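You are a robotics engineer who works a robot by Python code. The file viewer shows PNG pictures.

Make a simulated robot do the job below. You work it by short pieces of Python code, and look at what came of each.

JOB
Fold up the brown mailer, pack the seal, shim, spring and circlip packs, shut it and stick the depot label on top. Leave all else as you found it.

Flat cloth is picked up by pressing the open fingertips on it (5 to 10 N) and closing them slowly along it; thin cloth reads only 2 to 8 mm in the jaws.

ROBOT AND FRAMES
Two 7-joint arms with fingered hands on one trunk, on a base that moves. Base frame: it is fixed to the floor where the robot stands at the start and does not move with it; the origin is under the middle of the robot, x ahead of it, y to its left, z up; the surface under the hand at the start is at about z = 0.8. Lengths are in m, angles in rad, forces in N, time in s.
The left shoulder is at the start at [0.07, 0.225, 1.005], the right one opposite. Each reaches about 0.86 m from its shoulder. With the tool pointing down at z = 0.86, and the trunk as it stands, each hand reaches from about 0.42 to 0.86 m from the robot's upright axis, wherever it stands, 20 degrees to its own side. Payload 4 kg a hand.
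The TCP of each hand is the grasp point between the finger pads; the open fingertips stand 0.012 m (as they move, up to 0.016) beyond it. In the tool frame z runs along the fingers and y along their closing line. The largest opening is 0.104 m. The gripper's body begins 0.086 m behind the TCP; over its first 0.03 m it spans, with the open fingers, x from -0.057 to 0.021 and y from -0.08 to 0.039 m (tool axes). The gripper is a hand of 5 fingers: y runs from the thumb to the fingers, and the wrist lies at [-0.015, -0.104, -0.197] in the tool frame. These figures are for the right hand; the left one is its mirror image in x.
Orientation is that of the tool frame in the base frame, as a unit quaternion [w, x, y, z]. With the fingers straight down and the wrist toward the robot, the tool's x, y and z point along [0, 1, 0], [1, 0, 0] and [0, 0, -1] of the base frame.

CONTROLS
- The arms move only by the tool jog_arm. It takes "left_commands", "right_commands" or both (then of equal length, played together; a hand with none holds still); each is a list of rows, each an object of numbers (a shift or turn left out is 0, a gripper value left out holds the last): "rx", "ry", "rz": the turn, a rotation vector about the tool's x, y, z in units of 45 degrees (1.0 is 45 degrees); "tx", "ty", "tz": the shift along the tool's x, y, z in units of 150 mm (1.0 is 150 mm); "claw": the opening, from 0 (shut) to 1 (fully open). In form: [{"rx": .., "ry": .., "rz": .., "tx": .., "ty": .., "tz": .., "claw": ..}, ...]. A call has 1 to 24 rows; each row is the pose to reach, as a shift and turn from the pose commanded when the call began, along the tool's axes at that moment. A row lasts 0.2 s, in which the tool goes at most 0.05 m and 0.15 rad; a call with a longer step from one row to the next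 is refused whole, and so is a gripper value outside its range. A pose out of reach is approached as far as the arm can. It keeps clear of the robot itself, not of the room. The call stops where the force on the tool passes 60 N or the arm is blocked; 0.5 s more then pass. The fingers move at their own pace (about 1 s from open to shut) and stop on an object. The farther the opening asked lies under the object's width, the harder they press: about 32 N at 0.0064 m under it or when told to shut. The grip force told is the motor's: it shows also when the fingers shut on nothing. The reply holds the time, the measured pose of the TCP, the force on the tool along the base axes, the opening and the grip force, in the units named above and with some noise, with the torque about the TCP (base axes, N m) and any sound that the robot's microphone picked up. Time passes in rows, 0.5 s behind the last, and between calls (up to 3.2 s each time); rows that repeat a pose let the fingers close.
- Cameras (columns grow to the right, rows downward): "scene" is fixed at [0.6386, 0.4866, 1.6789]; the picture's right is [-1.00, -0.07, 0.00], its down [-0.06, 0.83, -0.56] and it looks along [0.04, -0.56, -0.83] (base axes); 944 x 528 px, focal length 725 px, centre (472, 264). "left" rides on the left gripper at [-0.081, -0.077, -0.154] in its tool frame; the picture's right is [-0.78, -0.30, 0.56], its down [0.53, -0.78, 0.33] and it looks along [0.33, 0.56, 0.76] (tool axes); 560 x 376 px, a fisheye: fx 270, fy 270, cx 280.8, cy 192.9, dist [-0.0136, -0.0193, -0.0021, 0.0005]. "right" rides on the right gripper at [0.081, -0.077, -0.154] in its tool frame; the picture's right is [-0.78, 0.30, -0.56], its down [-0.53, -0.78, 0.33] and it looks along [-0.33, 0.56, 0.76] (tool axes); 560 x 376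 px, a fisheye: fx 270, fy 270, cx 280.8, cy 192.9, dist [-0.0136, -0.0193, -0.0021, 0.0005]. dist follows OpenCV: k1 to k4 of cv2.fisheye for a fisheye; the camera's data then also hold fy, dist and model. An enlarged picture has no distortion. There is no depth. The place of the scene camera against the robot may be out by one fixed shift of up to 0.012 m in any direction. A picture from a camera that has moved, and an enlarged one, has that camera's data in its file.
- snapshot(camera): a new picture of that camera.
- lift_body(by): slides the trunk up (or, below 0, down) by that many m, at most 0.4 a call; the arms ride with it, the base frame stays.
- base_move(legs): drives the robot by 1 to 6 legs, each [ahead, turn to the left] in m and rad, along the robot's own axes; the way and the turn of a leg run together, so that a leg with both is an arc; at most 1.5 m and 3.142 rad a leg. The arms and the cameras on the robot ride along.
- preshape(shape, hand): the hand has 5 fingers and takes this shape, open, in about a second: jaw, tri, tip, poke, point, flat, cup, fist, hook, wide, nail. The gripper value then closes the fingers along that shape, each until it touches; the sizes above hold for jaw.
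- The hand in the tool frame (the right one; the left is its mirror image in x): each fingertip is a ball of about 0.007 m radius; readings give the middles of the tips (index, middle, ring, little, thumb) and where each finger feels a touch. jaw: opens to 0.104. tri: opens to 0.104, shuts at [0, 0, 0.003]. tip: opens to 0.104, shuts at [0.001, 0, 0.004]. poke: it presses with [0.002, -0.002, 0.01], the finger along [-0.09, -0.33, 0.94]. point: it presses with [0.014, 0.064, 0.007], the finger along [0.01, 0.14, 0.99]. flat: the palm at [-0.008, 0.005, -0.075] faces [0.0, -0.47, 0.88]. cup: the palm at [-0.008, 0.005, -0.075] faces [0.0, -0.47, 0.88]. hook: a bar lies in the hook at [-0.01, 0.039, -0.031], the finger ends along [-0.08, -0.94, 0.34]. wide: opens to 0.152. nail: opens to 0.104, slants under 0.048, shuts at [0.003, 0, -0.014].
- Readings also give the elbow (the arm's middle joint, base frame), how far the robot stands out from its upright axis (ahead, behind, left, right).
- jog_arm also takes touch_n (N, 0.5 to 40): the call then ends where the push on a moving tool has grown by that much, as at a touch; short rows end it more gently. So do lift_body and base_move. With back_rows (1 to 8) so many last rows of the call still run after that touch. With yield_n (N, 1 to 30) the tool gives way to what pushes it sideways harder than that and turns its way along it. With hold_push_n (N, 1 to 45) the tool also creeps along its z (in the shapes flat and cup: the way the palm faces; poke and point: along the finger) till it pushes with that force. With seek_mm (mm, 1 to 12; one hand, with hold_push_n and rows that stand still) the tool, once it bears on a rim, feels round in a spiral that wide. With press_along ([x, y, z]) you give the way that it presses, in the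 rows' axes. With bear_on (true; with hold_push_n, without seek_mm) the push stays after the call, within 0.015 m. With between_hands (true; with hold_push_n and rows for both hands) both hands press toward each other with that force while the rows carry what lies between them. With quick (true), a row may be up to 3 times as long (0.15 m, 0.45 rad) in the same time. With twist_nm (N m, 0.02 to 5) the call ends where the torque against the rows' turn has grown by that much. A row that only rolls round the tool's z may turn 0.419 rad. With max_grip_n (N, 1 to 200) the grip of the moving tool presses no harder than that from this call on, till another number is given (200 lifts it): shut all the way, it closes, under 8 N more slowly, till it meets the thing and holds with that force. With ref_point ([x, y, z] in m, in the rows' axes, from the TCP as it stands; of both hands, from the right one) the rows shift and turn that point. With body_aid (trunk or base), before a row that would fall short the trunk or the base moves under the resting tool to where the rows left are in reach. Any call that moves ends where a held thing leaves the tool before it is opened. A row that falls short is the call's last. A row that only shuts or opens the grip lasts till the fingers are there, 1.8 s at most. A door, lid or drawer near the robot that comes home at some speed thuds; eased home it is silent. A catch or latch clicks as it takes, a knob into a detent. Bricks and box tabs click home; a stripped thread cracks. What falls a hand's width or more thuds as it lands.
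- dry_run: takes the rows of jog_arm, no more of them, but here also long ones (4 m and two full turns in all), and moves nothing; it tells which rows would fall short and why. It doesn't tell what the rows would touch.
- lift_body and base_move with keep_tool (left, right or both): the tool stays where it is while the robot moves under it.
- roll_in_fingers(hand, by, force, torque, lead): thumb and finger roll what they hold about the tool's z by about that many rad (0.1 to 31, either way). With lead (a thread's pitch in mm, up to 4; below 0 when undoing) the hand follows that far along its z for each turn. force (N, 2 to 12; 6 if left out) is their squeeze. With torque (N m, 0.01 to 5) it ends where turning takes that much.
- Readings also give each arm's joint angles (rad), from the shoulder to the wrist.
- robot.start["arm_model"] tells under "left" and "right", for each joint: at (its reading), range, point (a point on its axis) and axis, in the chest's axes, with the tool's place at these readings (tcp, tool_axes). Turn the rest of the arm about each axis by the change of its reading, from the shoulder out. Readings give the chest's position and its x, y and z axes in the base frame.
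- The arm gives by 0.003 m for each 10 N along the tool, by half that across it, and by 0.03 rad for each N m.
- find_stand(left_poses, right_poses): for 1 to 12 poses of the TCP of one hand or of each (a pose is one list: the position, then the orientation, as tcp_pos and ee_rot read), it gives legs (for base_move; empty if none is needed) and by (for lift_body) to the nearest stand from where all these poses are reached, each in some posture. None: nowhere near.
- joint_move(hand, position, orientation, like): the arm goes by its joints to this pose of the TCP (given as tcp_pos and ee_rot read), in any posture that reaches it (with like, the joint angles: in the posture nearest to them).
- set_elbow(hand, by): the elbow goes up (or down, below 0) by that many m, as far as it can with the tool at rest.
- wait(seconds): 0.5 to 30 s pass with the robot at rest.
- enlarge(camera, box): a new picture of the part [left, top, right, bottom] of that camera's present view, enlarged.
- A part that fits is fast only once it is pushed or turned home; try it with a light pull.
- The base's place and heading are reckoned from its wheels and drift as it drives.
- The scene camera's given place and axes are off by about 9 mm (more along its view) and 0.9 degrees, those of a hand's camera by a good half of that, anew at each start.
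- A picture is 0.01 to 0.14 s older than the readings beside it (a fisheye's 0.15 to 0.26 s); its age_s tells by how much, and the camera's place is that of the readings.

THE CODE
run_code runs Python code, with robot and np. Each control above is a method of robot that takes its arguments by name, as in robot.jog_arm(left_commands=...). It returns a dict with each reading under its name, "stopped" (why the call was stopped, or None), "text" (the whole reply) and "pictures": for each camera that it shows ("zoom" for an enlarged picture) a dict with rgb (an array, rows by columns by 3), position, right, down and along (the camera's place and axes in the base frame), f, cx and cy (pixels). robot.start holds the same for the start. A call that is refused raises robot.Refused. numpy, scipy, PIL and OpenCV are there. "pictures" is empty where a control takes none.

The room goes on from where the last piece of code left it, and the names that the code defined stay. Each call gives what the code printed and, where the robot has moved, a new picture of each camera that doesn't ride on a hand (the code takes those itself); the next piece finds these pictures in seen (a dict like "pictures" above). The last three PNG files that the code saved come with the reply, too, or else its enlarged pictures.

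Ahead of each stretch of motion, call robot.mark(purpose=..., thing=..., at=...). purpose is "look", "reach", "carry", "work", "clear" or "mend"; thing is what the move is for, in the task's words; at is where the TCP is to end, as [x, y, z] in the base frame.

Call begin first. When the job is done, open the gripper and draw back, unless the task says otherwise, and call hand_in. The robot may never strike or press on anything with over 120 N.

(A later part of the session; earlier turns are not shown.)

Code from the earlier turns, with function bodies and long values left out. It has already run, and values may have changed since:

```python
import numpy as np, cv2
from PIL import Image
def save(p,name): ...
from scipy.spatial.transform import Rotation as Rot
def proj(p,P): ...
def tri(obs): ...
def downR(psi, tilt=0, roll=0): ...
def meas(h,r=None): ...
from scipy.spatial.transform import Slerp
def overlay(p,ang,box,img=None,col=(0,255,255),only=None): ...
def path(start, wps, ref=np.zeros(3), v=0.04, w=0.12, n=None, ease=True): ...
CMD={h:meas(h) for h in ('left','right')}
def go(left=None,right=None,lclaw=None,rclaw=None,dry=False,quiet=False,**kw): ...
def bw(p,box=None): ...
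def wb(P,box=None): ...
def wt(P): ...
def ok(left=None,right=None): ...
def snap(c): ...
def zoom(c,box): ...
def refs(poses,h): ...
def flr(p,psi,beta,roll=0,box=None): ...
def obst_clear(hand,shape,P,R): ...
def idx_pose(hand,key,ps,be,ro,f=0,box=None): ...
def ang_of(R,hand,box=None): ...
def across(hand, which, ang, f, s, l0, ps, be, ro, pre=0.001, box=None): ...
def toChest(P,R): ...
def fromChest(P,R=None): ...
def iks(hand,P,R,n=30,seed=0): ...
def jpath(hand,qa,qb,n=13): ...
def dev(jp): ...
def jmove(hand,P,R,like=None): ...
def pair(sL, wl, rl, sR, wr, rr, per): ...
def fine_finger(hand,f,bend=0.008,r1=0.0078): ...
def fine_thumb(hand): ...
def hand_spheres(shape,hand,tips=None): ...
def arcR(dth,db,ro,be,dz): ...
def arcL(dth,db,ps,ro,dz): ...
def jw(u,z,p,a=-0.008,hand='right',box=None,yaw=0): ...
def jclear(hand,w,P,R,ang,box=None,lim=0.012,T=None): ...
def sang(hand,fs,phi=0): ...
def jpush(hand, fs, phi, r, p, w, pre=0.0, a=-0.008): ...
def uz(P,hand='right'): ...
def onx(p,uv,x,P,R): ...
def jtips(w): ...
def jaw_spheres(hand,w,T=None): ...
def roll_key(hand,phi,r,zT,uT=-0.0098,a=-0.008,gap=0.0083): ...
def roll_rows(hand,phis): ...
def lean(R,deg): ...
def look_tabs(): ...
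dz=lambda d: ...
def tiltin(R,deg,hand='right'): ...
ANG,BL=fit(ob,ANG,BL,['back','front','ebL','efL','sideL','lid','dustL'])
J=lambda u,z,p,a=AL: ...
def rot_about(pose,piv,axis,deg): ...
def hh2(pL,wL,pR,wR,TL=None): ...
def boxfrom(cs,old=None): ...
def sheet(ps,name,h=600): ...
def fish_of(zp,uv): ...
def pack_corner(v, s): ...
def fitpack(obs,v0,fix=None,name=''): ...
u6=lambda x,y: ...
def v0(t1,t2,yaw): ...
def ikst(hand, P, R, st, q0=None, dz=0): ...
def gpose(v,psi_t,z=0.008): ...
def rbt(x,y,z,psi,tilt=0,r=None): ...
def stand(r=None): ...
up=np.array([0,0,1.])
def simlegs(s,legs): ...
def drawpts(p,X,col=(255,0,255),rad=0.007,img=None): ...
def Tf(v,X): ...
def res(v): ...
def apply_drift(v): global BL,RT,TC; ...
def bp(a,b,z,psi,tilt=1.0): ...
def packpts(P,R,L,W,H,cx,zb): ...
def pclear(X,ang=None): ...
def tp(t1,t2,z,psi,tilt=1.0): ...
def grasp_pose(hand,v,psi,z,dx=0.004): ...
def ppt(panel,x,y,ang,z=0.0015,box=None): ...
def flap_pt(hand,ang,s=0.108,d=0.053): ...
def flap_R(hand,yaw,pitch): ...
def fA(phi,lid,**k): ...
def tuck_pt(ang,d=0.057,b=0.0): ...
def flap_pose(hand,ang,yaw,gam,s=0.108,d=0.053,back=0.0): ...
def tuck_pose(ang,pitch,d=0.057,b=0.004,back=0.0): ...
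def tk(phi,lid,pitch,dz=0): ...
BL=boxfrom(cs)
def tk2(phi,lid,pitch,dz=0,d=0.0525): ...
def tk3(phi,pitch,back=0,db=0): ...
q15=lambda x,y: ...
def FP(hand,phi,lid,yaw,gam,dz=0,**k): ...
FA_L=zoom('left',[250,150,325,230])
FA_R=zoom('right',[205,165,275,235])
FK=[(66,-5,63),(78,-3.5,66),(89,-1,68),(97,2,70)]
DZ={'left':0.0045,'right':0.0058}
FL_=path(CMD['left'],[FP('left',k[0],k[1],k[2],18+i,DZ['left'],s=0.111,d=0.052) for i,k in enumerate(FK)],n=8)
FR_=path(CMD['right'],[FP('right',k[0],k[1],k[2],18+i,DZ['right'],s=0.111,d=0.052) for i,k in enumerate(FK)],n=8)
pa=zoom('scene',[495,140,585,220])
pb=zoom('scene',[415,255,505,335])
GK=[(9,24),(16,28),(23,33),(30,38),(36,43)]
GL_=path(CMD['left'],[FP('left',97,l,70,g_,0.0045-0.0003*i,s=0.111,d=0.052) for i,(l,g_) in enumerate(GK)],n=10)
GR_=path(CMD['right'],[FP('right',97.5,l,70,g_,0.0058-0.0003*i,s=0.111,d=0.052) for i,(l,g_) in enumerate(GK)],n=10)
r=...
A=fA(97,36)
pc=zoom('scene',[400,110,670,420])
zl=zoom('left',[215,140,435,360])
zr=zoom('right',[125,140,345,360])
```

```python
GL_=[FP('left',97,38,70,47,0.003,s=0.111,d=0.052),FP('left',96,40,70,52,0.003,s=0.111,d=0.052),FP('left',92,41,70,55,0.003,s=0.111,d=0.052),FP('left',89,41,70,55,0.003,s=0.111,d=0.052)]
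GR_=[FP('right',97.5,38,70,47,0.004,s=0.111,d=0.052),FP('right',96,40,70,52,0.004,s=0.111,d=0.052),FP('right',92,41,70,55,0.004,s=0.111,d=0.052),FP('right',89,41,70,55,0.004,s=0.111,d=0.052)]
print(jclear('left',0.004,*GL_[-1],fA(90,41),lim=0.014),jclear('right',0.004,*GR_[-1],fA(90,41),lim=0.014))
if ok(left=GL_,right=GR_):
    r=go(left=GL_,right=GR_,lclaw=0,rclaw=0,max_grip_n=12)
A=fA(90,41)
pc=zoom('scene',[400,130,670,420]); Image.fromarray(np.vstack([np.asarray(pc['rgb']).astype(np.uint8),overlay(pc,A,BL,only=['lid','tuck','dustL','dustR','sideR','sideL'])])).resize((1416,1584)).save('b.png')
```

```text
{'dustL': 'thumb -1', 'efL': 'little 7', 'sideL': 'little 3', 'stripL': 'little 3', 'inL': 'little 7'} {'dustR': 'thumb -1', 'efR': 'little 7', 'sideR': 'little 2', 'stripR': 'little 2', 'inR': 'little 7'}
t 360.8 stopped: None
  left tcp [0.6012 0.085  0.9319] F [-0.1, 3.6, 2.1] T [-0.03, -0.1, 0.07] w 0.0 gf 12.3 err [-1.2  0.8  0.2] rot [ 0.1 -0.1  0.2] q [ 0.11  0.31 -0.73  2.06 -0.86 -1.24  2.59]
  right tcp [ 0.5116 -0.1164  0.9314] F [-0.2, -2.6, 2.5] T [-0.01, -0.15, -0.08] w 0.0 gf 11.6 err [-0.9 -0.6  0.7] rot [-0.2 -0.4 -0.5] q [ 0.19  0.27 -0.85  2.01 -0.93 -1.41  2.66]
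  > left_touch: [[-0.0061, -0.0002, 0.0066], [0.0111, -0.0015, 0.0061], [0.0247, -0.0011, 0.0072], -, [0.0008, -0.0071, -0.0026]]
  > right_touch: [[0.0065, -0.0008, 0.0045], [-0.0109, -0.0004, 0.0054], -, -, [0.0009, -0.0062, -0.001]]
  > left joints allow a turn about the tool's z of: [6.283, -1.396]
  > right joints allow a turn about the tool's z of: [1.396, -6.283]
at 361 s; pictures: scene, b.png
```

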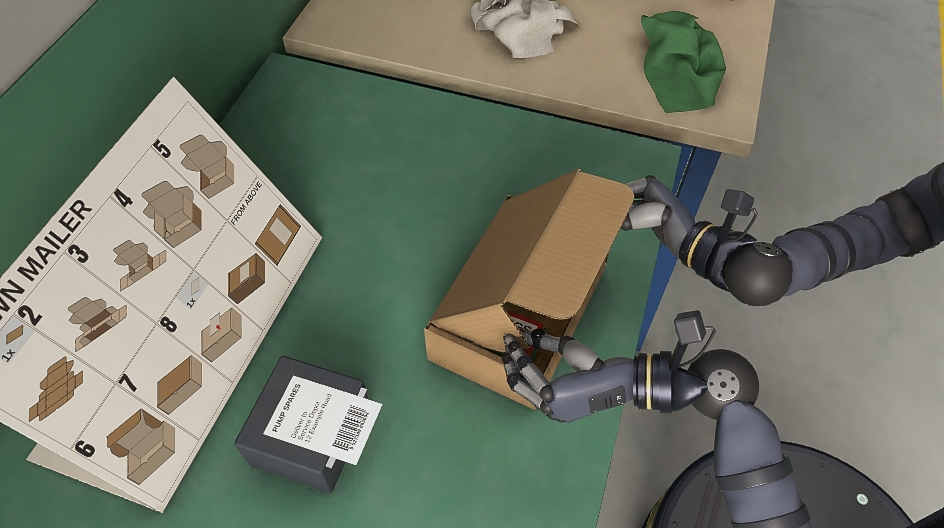

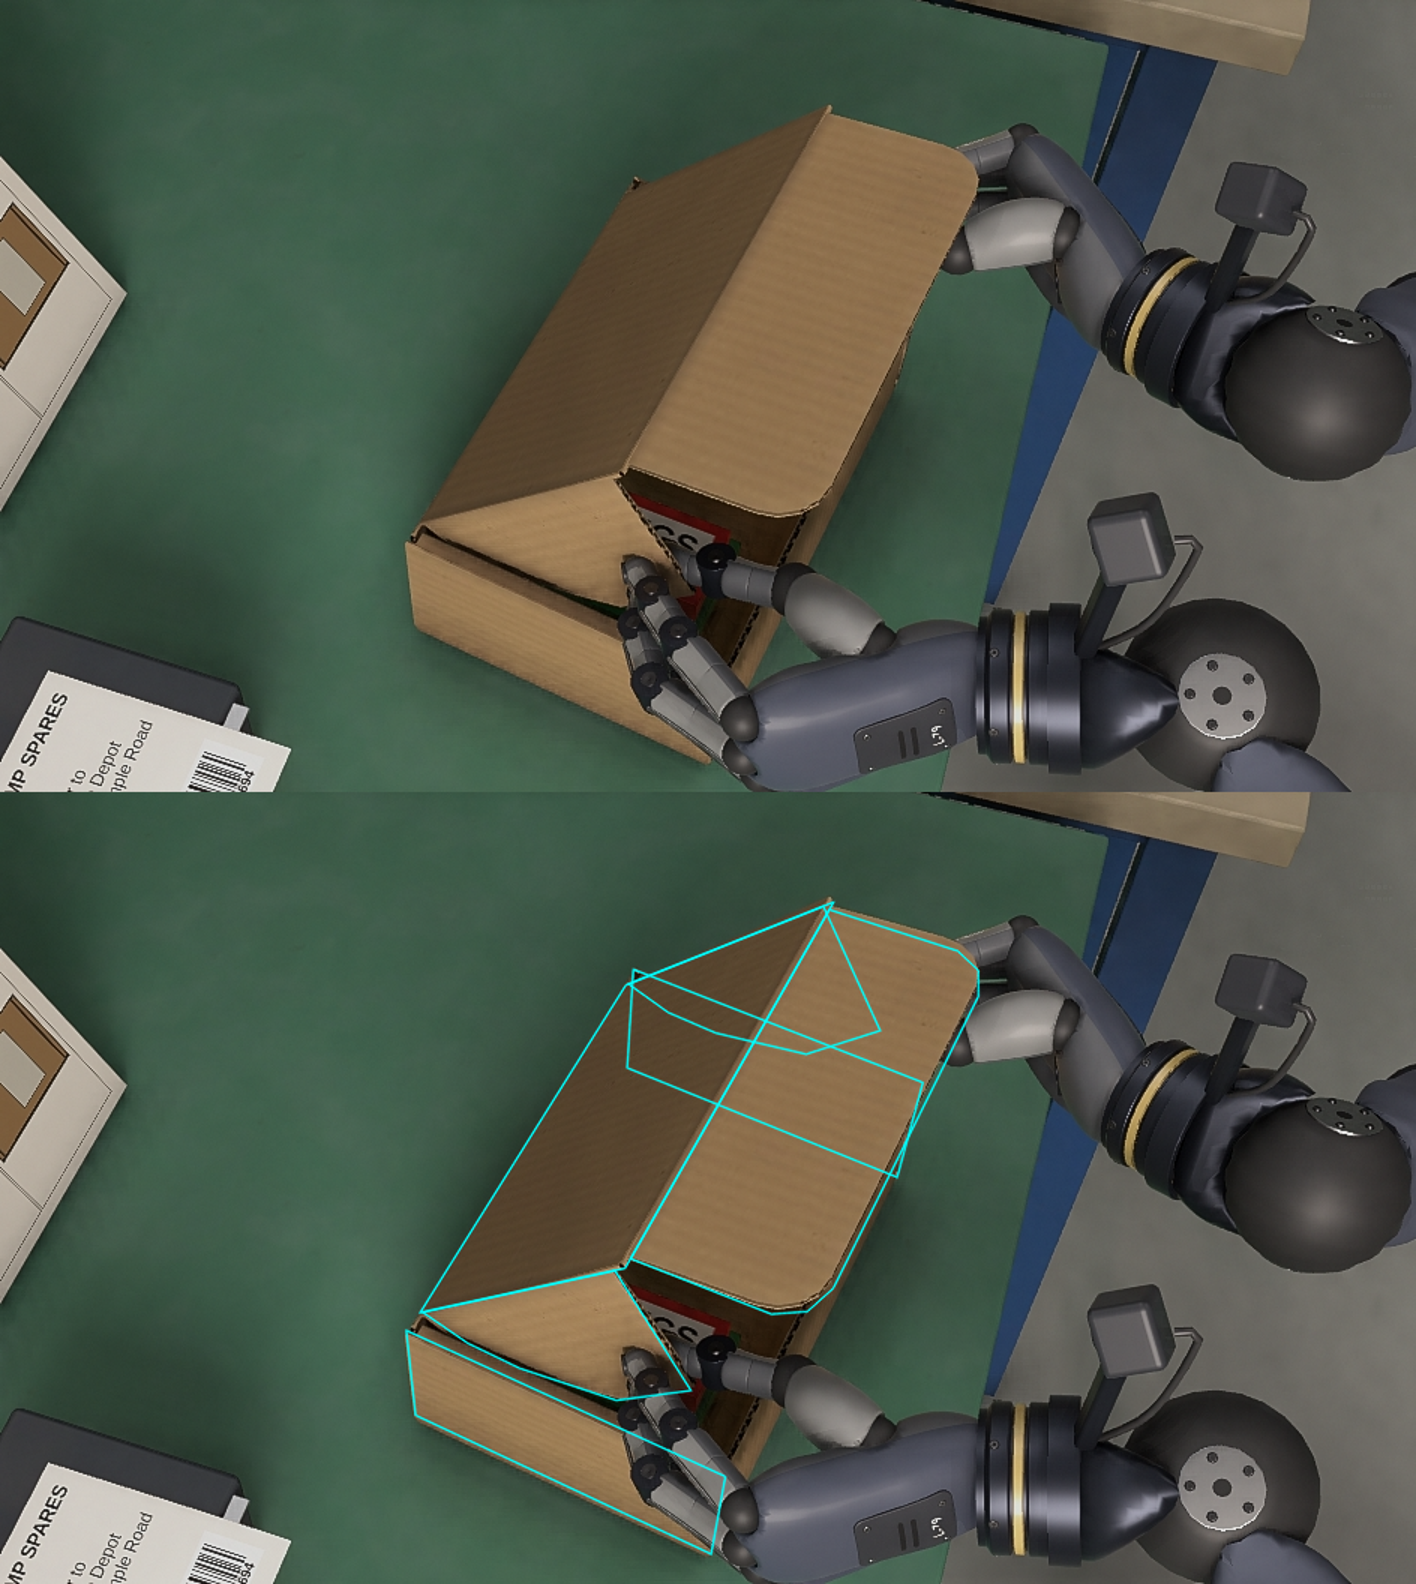

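```python
ANG.update(lid=41,dustL=90,dustR=90,tuck=44)
BC=0.004
def c3(lid,phi,sf=0.092,dt=0.053,gf=0.0102,gt=0.0100,b=BC,lift=0.0):
    A={**ANG,'lid':lid,'tuck':phi}
    F=wb(ppt('lid',0.16115+sf,b,A,0.0015-gf),BL); T=wb(ppt('tuck',0.3113+dt,b,A,0.0015-gt),BL)
    d=F-T; L=np.linalg.norm(d); pitch=np.degrees(np.arctan2(d[2],d[0])); w=L-0.0155
    R=BL['R']@downR(0,pitch); P=bw((F+T)/2,BL)-R@np.array([0,0,0.0035+lift])
    return (P,R),w,pitch
CK=[(41,44),(41.5,55),(42.5,66),(44,77),(46,87),(48.5,96),(51.5,103),(54,107),(56,108.5),(60,108.5),(65,108)]
for l,ph in CK:
    k,w,p_=c3(l,ph); print(l,ph,wb(k[0],BL).round(4),round(w,4),round(p_,1),jclear('right',w,*k,{**ANG,'lid':l,'tuck':ph},lim=0.008))
P0,R0=CMD['right']; k0,w0,_=c3(41,44,gt=0.012)
Rm=Slerp([0,1],Rot.from_matrix([R0,k0[1]]))
PR=[CMD['right']]*2+path(CMD['right'],[(P0-R0[:,2]*0.03+up*0.004,R0),(bw([-0.105,-0.155,0.175],BL),Rm(0.15).as_matrix()),(bw([-0.085,-0.15,0.24],BL),Rm(0.5).as_matrix()),(bw([-0.04,-0.05,0.25],BL),Rm(0.9).as_matrix()),c3(41,44,lift=0.022)[0],k0],v=0.034,w=0.13)
cR=[0.03/0.104]*7+[min(1,w0/0.104)]*(len(PR)-7); print(len(PR),w0)
for i,b_ in enumerate(PR):
    print(i,hh2(CMD['left'],0.004,b_,cR[i]*0.104),jclear('right',cR[i]*0.104,*b_,ANG,lim=0.012))
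print(ok(right=PR))
```

```text
41 44 [-0.0222  0.004   0.1901] 0.0951 -27.9 {'lid': 'middle 1', 'tuck': 'thumb 2'}
41.5 55 [-0.0243  0.004   0.1843] 0.0924 -22.2 {'lid': 'middle 1', 'tuck': 'thumb 2'}
42.5 66 [-0.0261  0.004   0.1774] 0.0888 -16.0 {'lid': 'middle 1', 'tuck': 'thumb 2'}
44 77 [-0.0275  0.004   0.1697] 0.0841 -9.3 {'lid': 'middle 1', 'tuck': 'thumb 2'}
46 87 [-0.0285  0.004   0.1619] 0.0791 -2.6 {'lid': 'middle 1', 'tuck': 'thumb 2'}
48.5 96 [-0.0293  0.004   0.1539] 0.074 4.1 {'lid': 'middle 1', 'tuck': 'thumb 2'}
51.5 103 [-0.0304  0.004   0.146 ] 0.0696 10.3 {'lid': 'middle 1', 'tuck': 'thumb 2'}
54 107 [-0.0315  0.004   0.1403] 0.067 14.6 {'lid': 'middle 1', 'tuck': 'thumb 2'}
56 108.5 [-0.0328  0.004   0.1361] 0.0659 17.3 {'lid': 'middle 1', 'tuck': 'thumb 2'}
60 108.5 [-0.0361  0.004   0.1282] 0.0659 21.3 {'lid': 'middle 1', 'tuck': 'thumb 2'}
65 108 [-0.0396  0.004   0.1182] 0.0663 26.1 {'front': 'thumb 6', 'lid': 'middle 1', 'tuck': 'thumb 2'}
24 0.09593206615223816
0 wrist-wrist 52 {'dustR': 'thumb 10', 'sideR': 'little 12', 'stripR': 'little 12'}
1 wrist-wrist 52 {'dustR': 'thumb 10', 'sideR': 'little 12', 'stripR': 'little 12'}
2 wrist-wrist 53 {'dustR': 'thumb 9'}
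3 wrist-wrist 58 {'dustR': 'thumb 9'}
4 wrist-wrist 72 {}
5 wrist-wrist 109 {}
6 wrist-wrist 147 {}
7 wrist-thumb 163 {}
8 wrist-thumb 166 {}
9 wrist-thumb 170 {}
10 wrist-thumb 175 {}
11 wrist-thumb 180 {}
12 wrist-thumb 185 {}
13 cam-thumb 184 {}
14 cam-thumb 178 {}
15 cam-thumb 169 {}
16 cam-thumb 158 {}
17 cam-thumb 147 {}
18 cam-thumb 139 {}
19 cam-thumb 132 {}
20 thumb-index 123 {}
21 thumb-thumb 108 {}
22 thumb-thumb 100 {'lid': 'middle 6', 'tuck': 'thumb 8'}
23 thumb-thumb 98 {'lid': 'middle 1', 'tuck': 'thumb 4'}
DRY: right hand would fall short: row 9, 10, 11 (row 9: joint 4 at its end (1 is at the shoulder); short by 0.007 m and 0.052 rad; another posture of the arm reaches the last pose; with body_aid the robot looks for a place from which the rows are in reach)
False
at 361 s; pictures: scene
```

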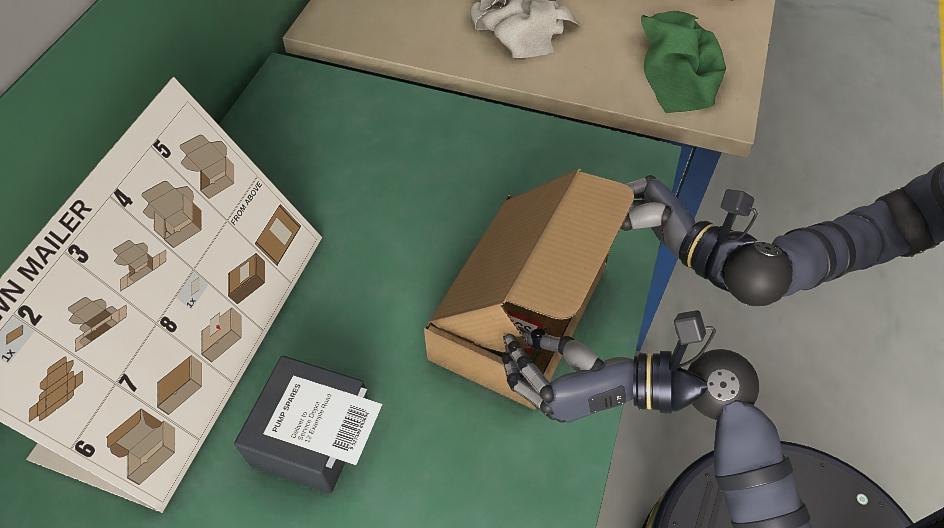

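```python
PR=[CMD['right']]*2+path(CMD['right'],[(P0-R0[:,2]*0.028+up*0.004,R0),(bw([-0.072,-0.155,0.165],BL),Rm(0.1).as_matrix()),(bw([-0.04,-0.165,0.225],BL),Rm(0.45).as_matrix()),(bw([-0.022,-0.07,0.245],BL),Rm(0.85).as_matrix()),c3(41,44,lift=0.022)[0],k0],v=0.034,w=0.135)
cR=[0.03/0.104]*9+[min(1,w0/0.104)]*(len(PR)-9); print(len(PR),w0)
for i,b_ in enumerate(PR):
    print(i,hh2(CMD['left'],0.004,b_,cR[i]*0.104),jclear('right',cR[i]*0.104,*b_,ANG,lim=0.014))
print(ok(right=PR)); print(ok(right=PR[::3]+[PR[-1]]+[c3(l,ph)[0] for l,ph in CK]))
```

```text
23 0.09593206615223816
0 wrist-wrist 52 {'dustR': 'thumb 10', 'sideR': 'little 12', 'stripR': 'little 12'}
1 wrist-wrist 52 {'dustR': 'thumb 10', 'sideR': 'little 12', 'stripR': 'little 12'}
2 wrist-wrist 53 {'dustR': 'thumb 9', 'sideR': 'little 14', 'stripR': 'little 14'}
3 wrist-wrist 59 {'dustR': 'thumb 10'}
4 wrist-wrist 75 {}
5 wrist-wrist 120 {}
6 wrist-wrist 150 {}
7 wrist-wrist 177 {}
8 wrist-wrist 202 {}
9 wrist-thumb 205 {}
10 wrist-thumb 211 {}
11 wrist-thumb 215 {}
12 cam-thumb 215 {}
13 cam-thumb 208 {}
14 cam-thumb 197 {}
15 cam-thumb 185 {}
16 cam-thumb 173 {}
17 cam-thumb 161 {}
18 cam-thumb 145 {}
19 thumb-thumb 123 {}
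20 thumb-thumb 108 {}
21 thumb-thumb 100 {'lid': 'middle 6', 'tuck': 'thumb 9'}
22 thumb-thumb 98 {'lid': 'middle 1', 'tuck': 'thumb 4'}
True
True
at 361 s; pictures: scene
```

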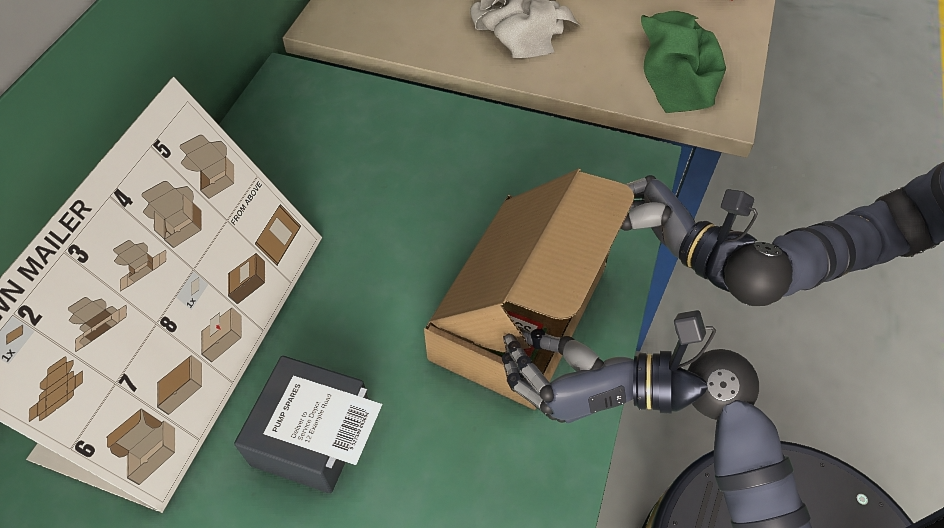

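```python
PR=[CMD['right']]*2+path(CMD['right'],[(P0-R0[:,2]*0.028+up*0.004,R0),(bw([-0.072,-0.155,0.165],BL),Rm(0.1).as_matrix()),(bw([-0.04,-0.165,0.225],BL),Rm(0.45).as_matrix()),(bw([-0.022,-0.07,0.245],BL),Rm(0.85).as_matrix()),c3(41,44,lift=0.012)[0]],v=0.034,w=0.135)
cR=[0.03/0.104]*9+[min(1,w0/0.104)]*(len(PR)-9)
if ok(right=PR):
    robot.mark(purpose='reach',thing='mailer: lid and tuck',at=[float(x) for x in PR[-1][0]])
    r=go(right=PR,rclaw=cR); print(r['left_force'],r['left_torque'])
pc=zoom('scene',[400,130,670,420]); Image.fromarray(np.vstack([np.asarray(pc['rgb']).astype(np.uint8),overlay(pc,ANG,BL,only=['lid','tuck','dustL','dustR','sideR','sideL'])])).resize((1416,1584)).save('b.png')
sheet([snap('left'),snap('right')],'a.png',620)
```

```text
t 367.5 stopped: None
  right tcp [ 0.5779 -0.0187  1.0011] F [-0.7, 0.2, 0.8] T [-0.01, -0.02, -0.01] w 0.0962 gf 0.1 err [-0.4  2.1  1.1] rot [0.  0.3 0.1] q [ 1.43  0.15 -1.25  1.26  1.2  -1.73  1.07]
  > left_touch: [[-0.0055, -0.0004, 0.0069], [0.0114, -0.0013, 0.0061], [0.0237, -0.0008, 0.0083], -, [-0.0001, -0.007, -0.0012]]
  > right joints allow a turn about the tool's z of: [1.047, -1.92]
[-0.2, 2.5, 2.6] [0.04, -0.04, 0.07]
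at 368 s; pictures: scene, b.png, a.png
```

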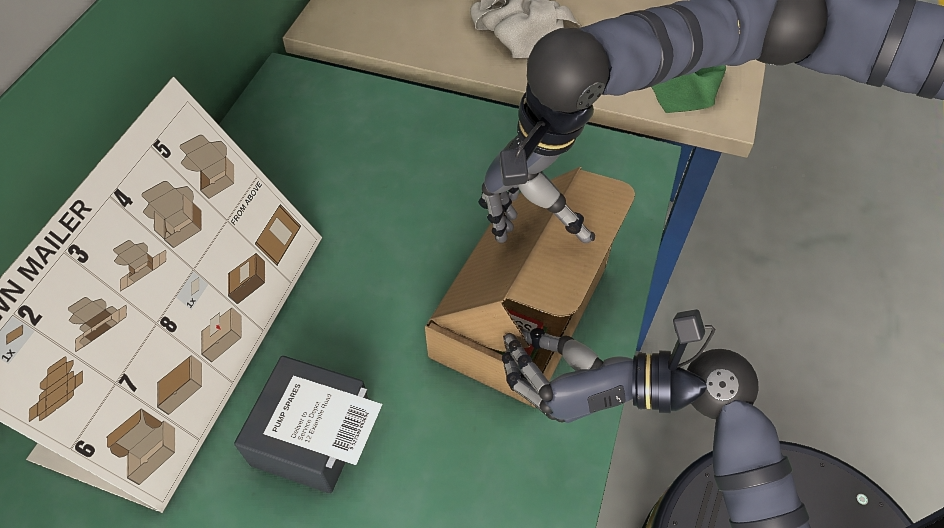

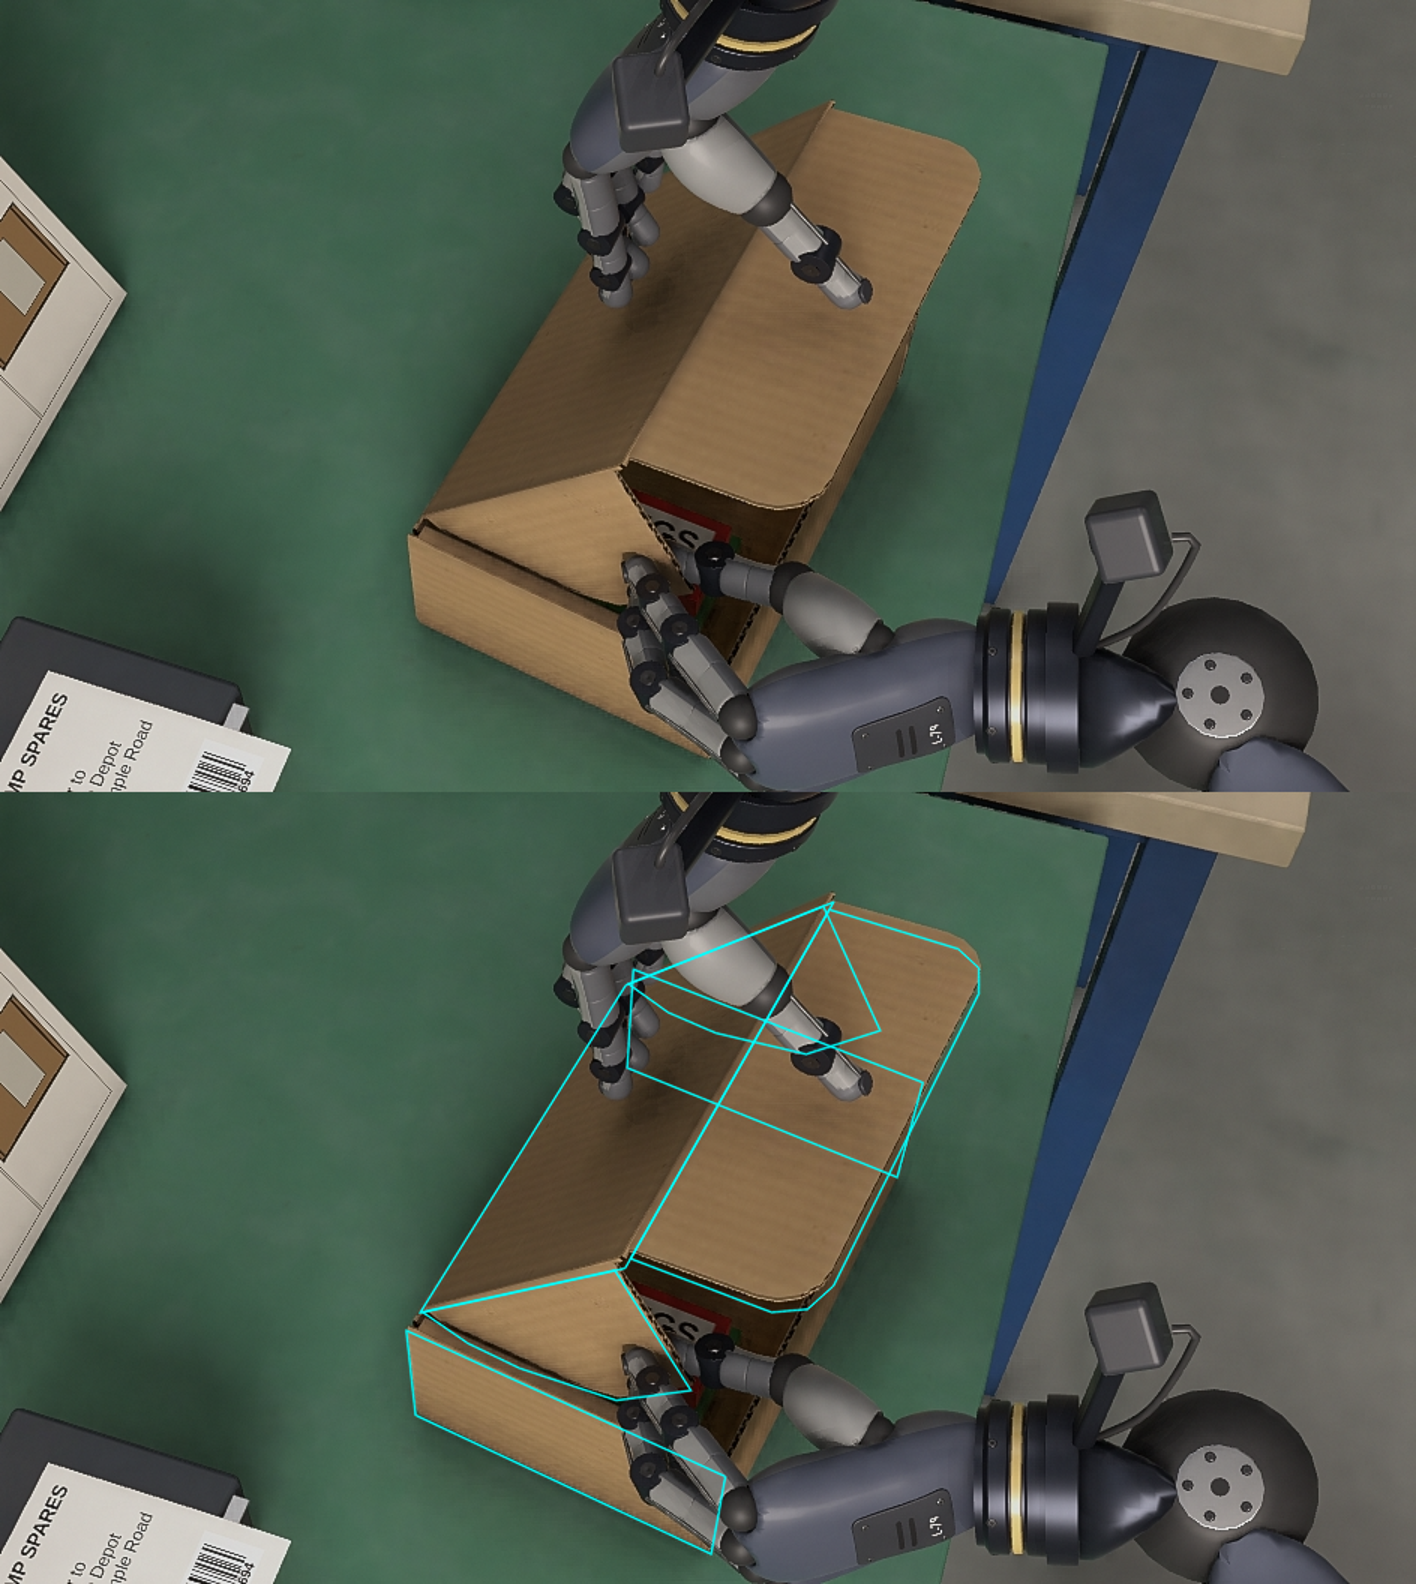

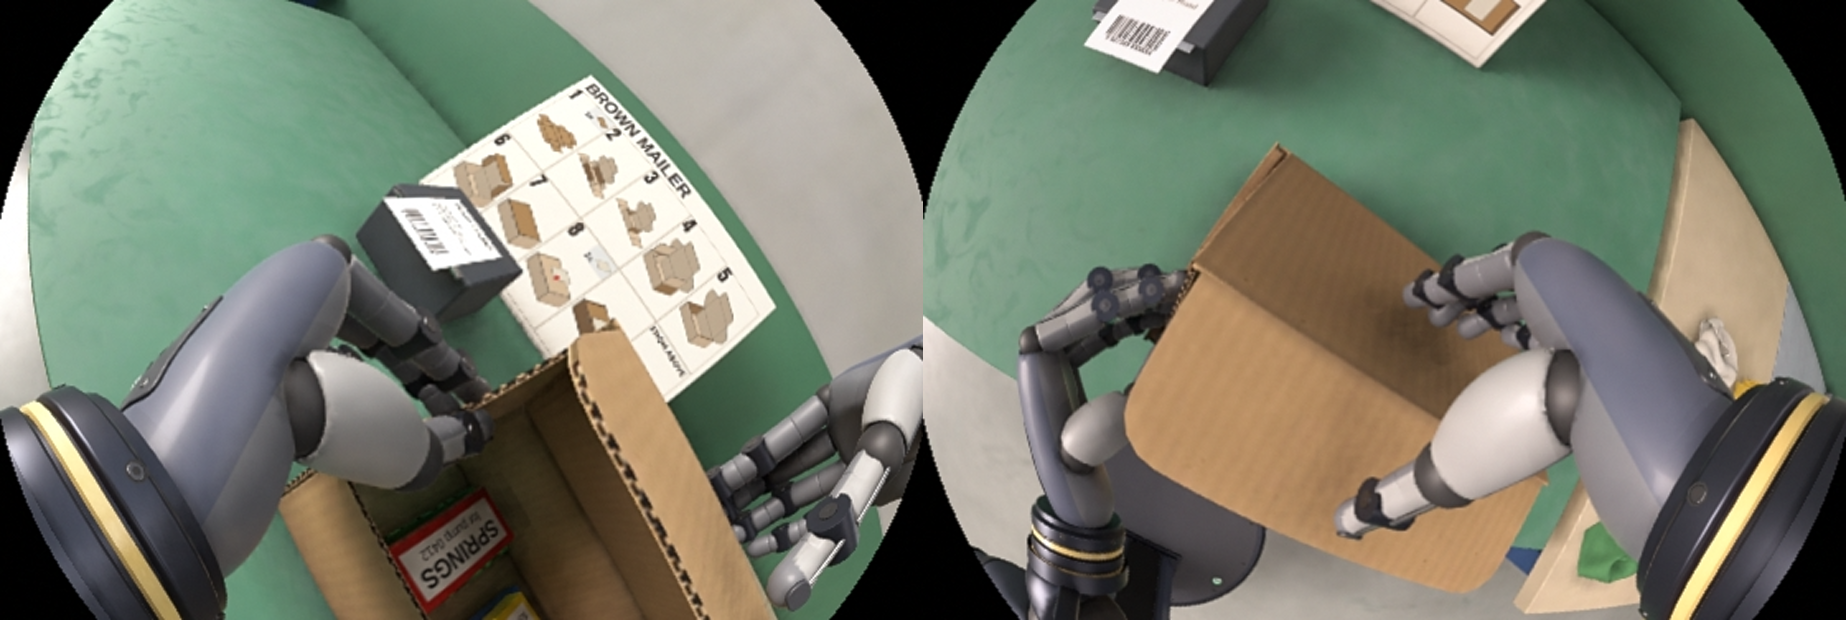

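```python
L_=snap('left'); uv=proj(L_,bw([0.03,-0.109,0.09],BL))[0]; print(uv)
zf=zoom('left',[max(0,uv[0]-50),min(276,uv[1]-50),min(560,uv[0]+50),min(376,uv[1]+50)])
LB_L=zoom('left',[215,100,320,195]); LB_R=zoom('right',[85,0,215,60]); LB_S=zoom('scene',[230,345,400,500])
sheet([zf,LB_L,LB_R],'a.png',620); save(LB_S,'b.png')
FA_S=zoom('scene',[215,175,325,310]); sheet([FA_L,FA_R,FA_S],'c.png',560)
```

```text
[391.5707 408.3942]
at 368 s; pictures: a.png, b.png
```

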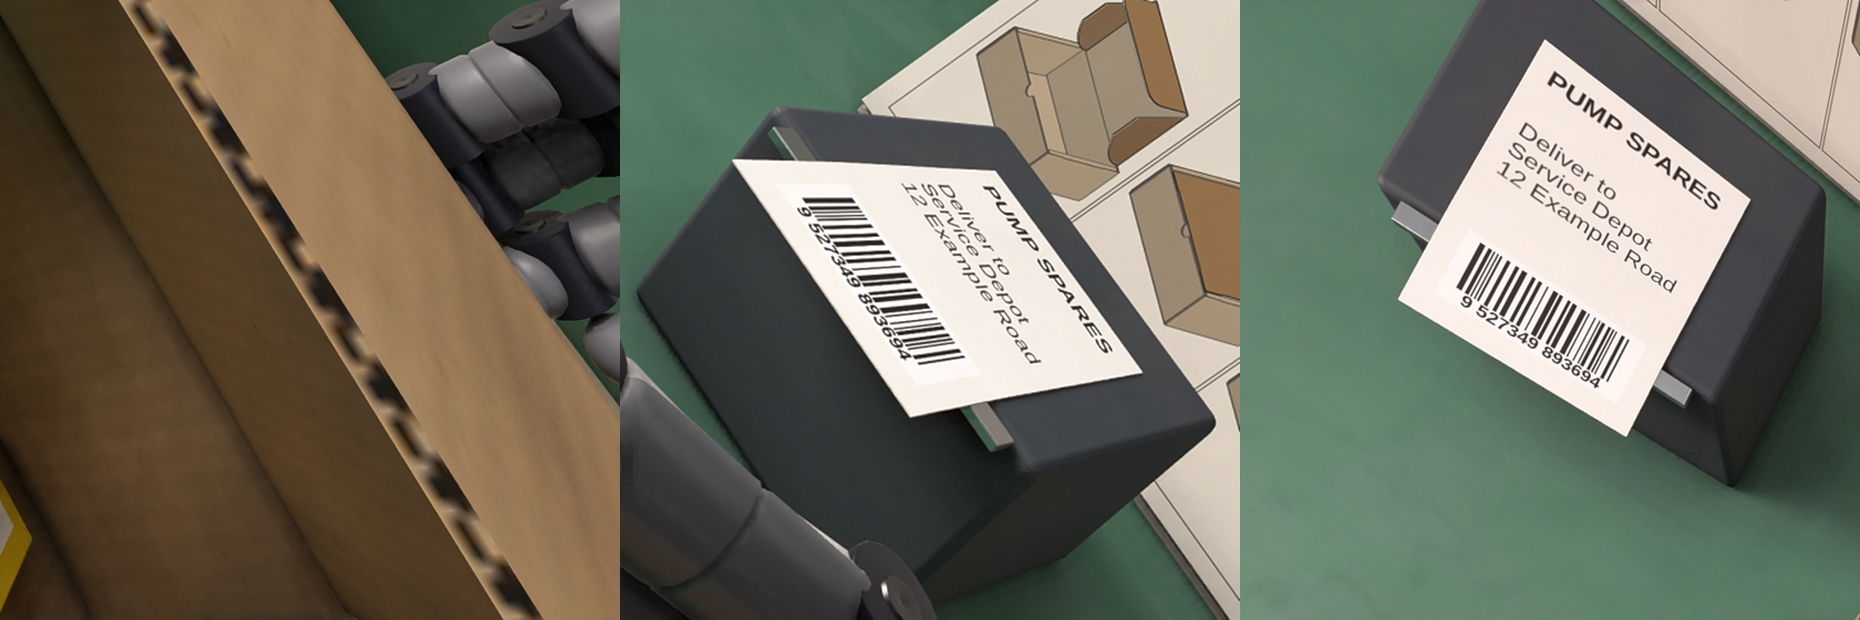

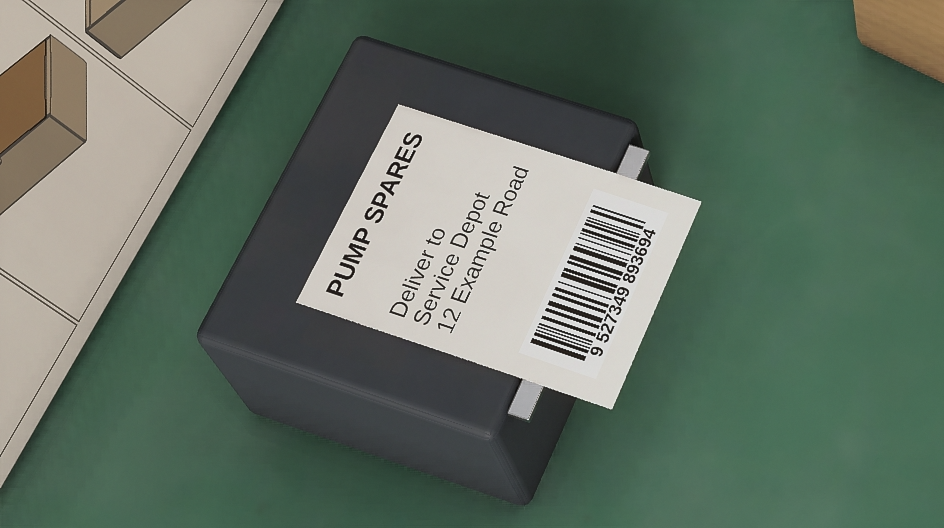

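```python
zf=zoom('left',[290,356,490,376]); Image.fromarray(np.hstack([np.asarray(zf['rgb']).astype(np.uint8),overlay(zf,ANG,BL,only=['dustR','stripR','inR'])])).resize((1600,800)).save('a.png')
sc=560/620
cL_={'FL':(733-620,159),'BL':(996-620,170),'BR':(1143-620,373),'FR':(911-620,417)}
cR_={'FL':(1398-1240,299),'BL':(1545-1240,39),'BR':(1751-1240,201),'FR':(1627-1240,437)}
cS_={'FL':(612,409),'BL':(296,302),'BR':(398,104),'FR':(701,202)}
LBL={}
for k in cL_:
    X,e=tri([(LB_L,np.array(cL_[k])*sc),(LB_R,np.array(cR_[k])*sc),(LB_S,cS_[k])]); LBL[k]=X; print(k,wt(X),np.round(np.array(e)*1000,1))
print([round(np.linalg.norm(LBL[a]-LBL[b]),4) for a,b in (('FL','FR'),('BL','BR'),('FL','BL'),('FR','BR'))])
for nm,uvS,uvL,uvR in (('bar front right',(650,151),(1013-620,444),(1692-1240,390)),('bar front left',(528,421),(783-620,127),(1393-1240,217))):
    X,e=tri([(LB_L,np.array(uvL)*sc),(LB_R,np.array(uvR)*sc),(LB_S,uvS)]); print(nm,wt(X),np.round(np.array(e)*1000,1))
sheet([FA_L,FA_R],'b.png',700); save(FA_S,'c.png')
```

```text
FL [0.2741 0.6732 0.074 ] [0.4 0.6 0.6]
BL [0.3889 0.6719 0.0748] [0.6 0.7 0.8]
BR [0.3883 0.5953 0.074 ] [0.5 0.5 0.5]
FR [0.2735 0.5967 0.0732] [0.2 0.5 0.5]
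[np.float64(0.0764), np.float64(0.0766), np.float64(0.1149), np.float64(0.1148)]
bar front right [0.3005 0.5837 0.0752] [1.  3.8 4.1]
bar front left [0.2992 0.6843 0.0745] [1.7 0.3 1.8]
at 368 s; pictures: a.png, b.png, c.png
```

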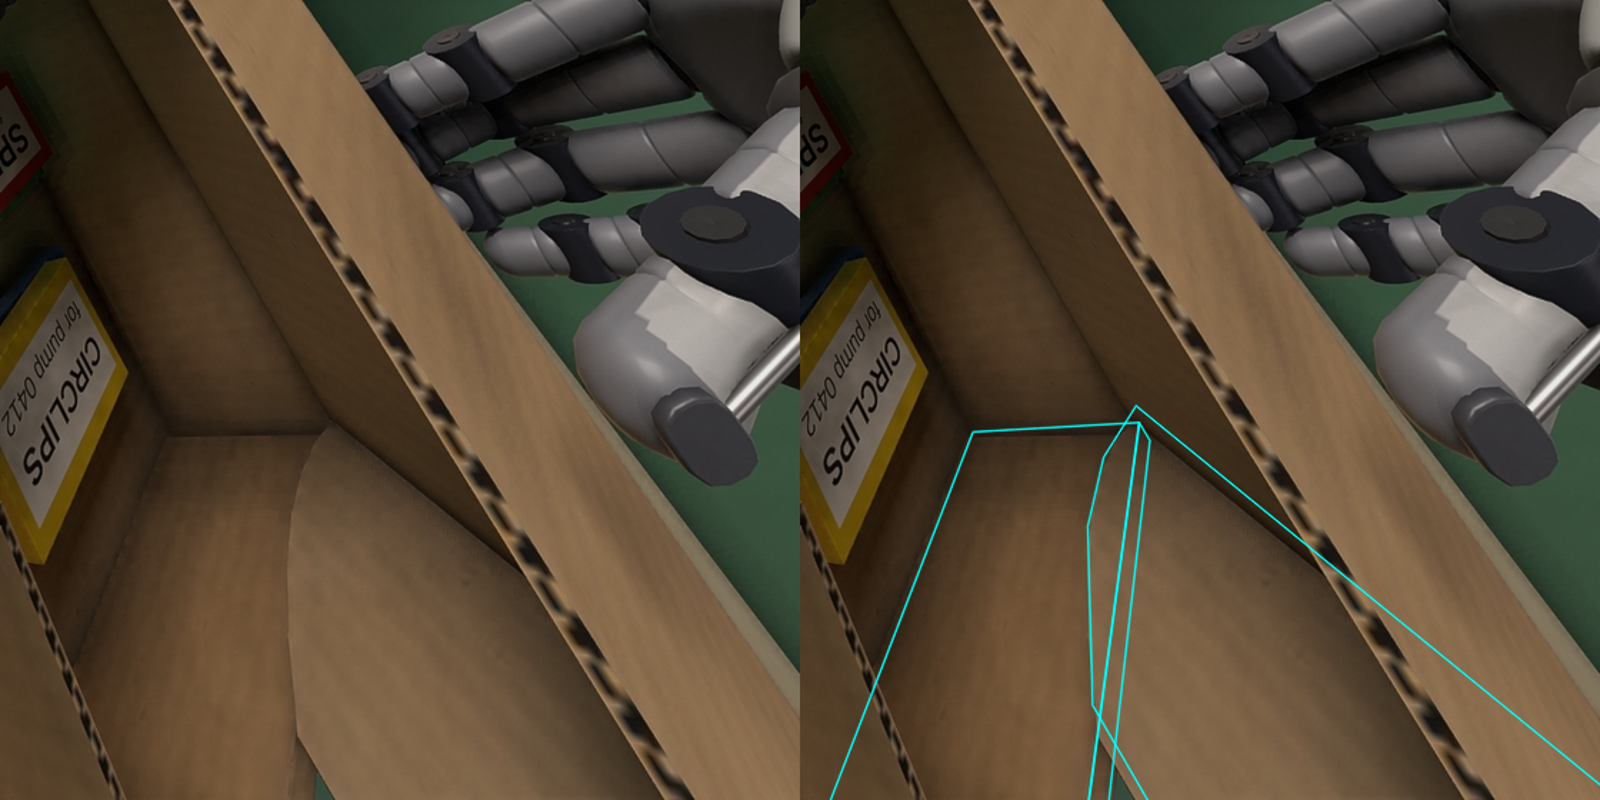

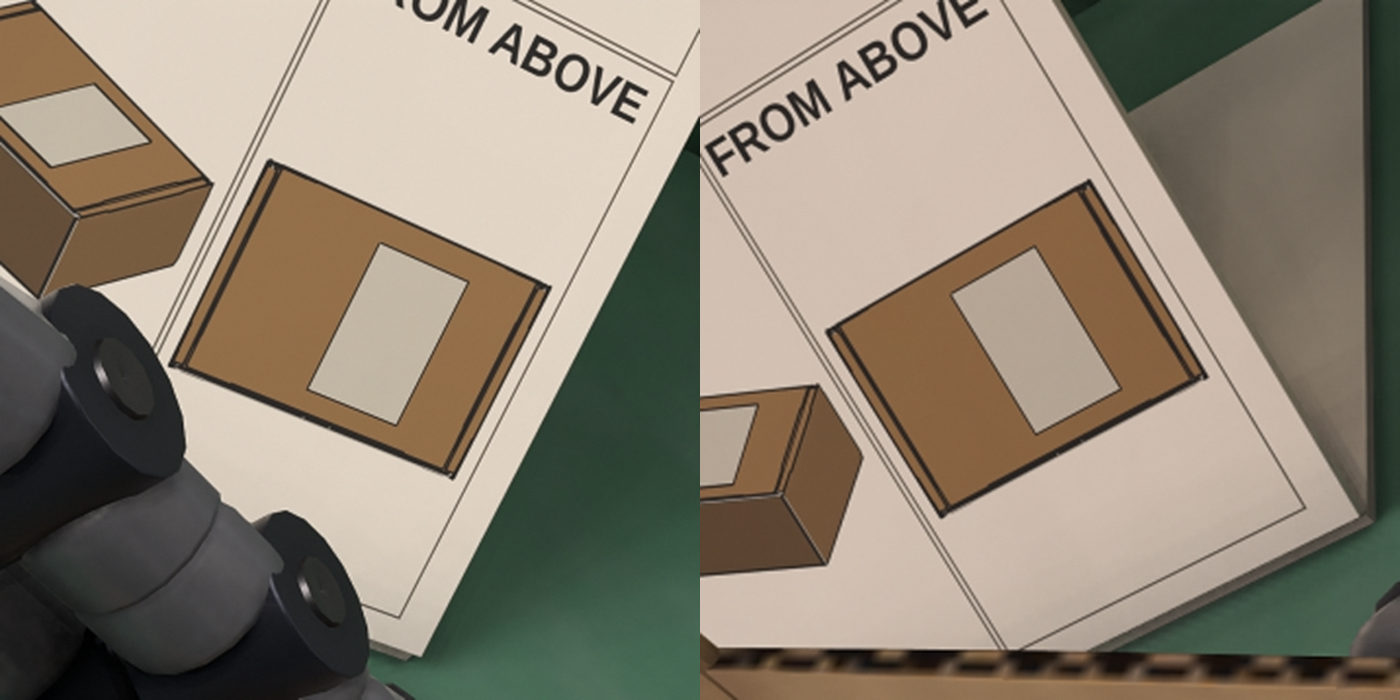

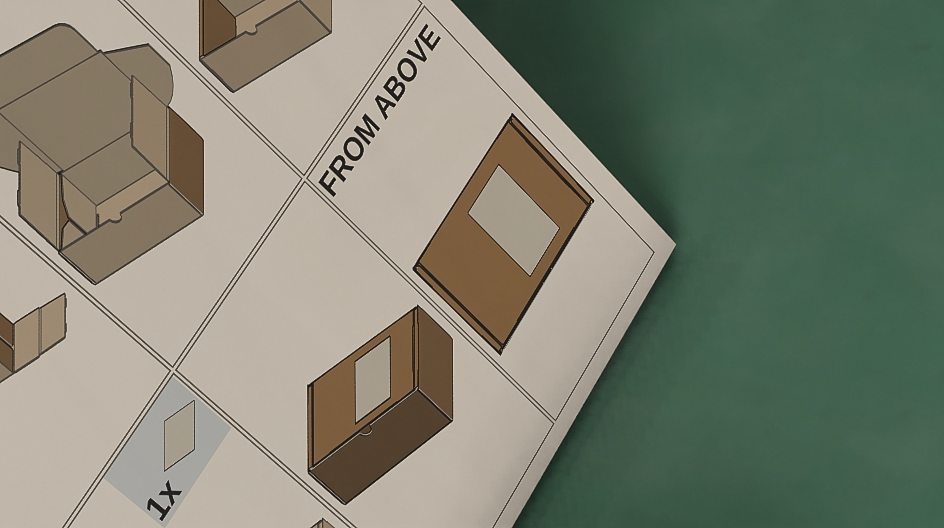

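```python
dst=np.float32([[0.0795,0.1203],[0.0795,-0.1203],[-0.0795,-0.1203],[-0.0795,0.1203]])
sets=[([(270,159),(551,287),(453,478),(169,365)],[(380,243),(469,282),(397,426),(307,388)]),([(826,330),(1089,180),(1207,376),(942,518)],[(950,295),(1035,247),(1121,389),(1036,435)]),([(414,268),(513,114),(594,202),(501,354)],[(468,213),(499,164),(560,229),(530,276)])]
res_=[]
for bx,lb in sets:
    H=cv2.getPerspectiveTransform(np.float32(bx),dst); q=cv2.perspectiveTransform(np.float32([lb]),H)[0]; res_.append(q); print((q*1000).round(1).tolist(),q.mean(0).round(4))
LT=np.mean(res_,axis=(0,1)); print(LT)
H=cv2.getPerspectiveTransform(np.float32(sets[2][0]),np.float32([[100,100],[100+722,100],[100+722,100+477],[100,100+477]])); Image.fromarray(cv2.warpPerspective(np.asarray(FA_S['rgb']).astype(np.uint8),H,(920,680),flags=cv2.INTER_CUBIC)).save('a.png')
save(zoom('scene',[145,265,250,420]),'b.png')
```

```text
[[57.70000076293945, 18.299999237060547], [58.29999923706055, -58.400001525878906], [-59.099998474121094, -59.20000076293945], [-58.0, 18.600000381469727]] [-0.0003 -0.0202]
[[57.599998474121094, 19.600000381469727], [57.599998474121094, -57.599998474121094], [-58.900001525878906, -57.599998474121094], [-58.900001525878906, 19.299999237060547]] [-0.0006 -0.0191]
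[[59.0, 18.399999618530273], [59.29999923706055, -58.5], [-58.5, -58.20000076293945], [-57.20000076293945, 17.600000381469727]] [ 0.0006 -0.0202]
[-0.0001 -0.0198]
at 368 s; pictures: a.png, b.png
```

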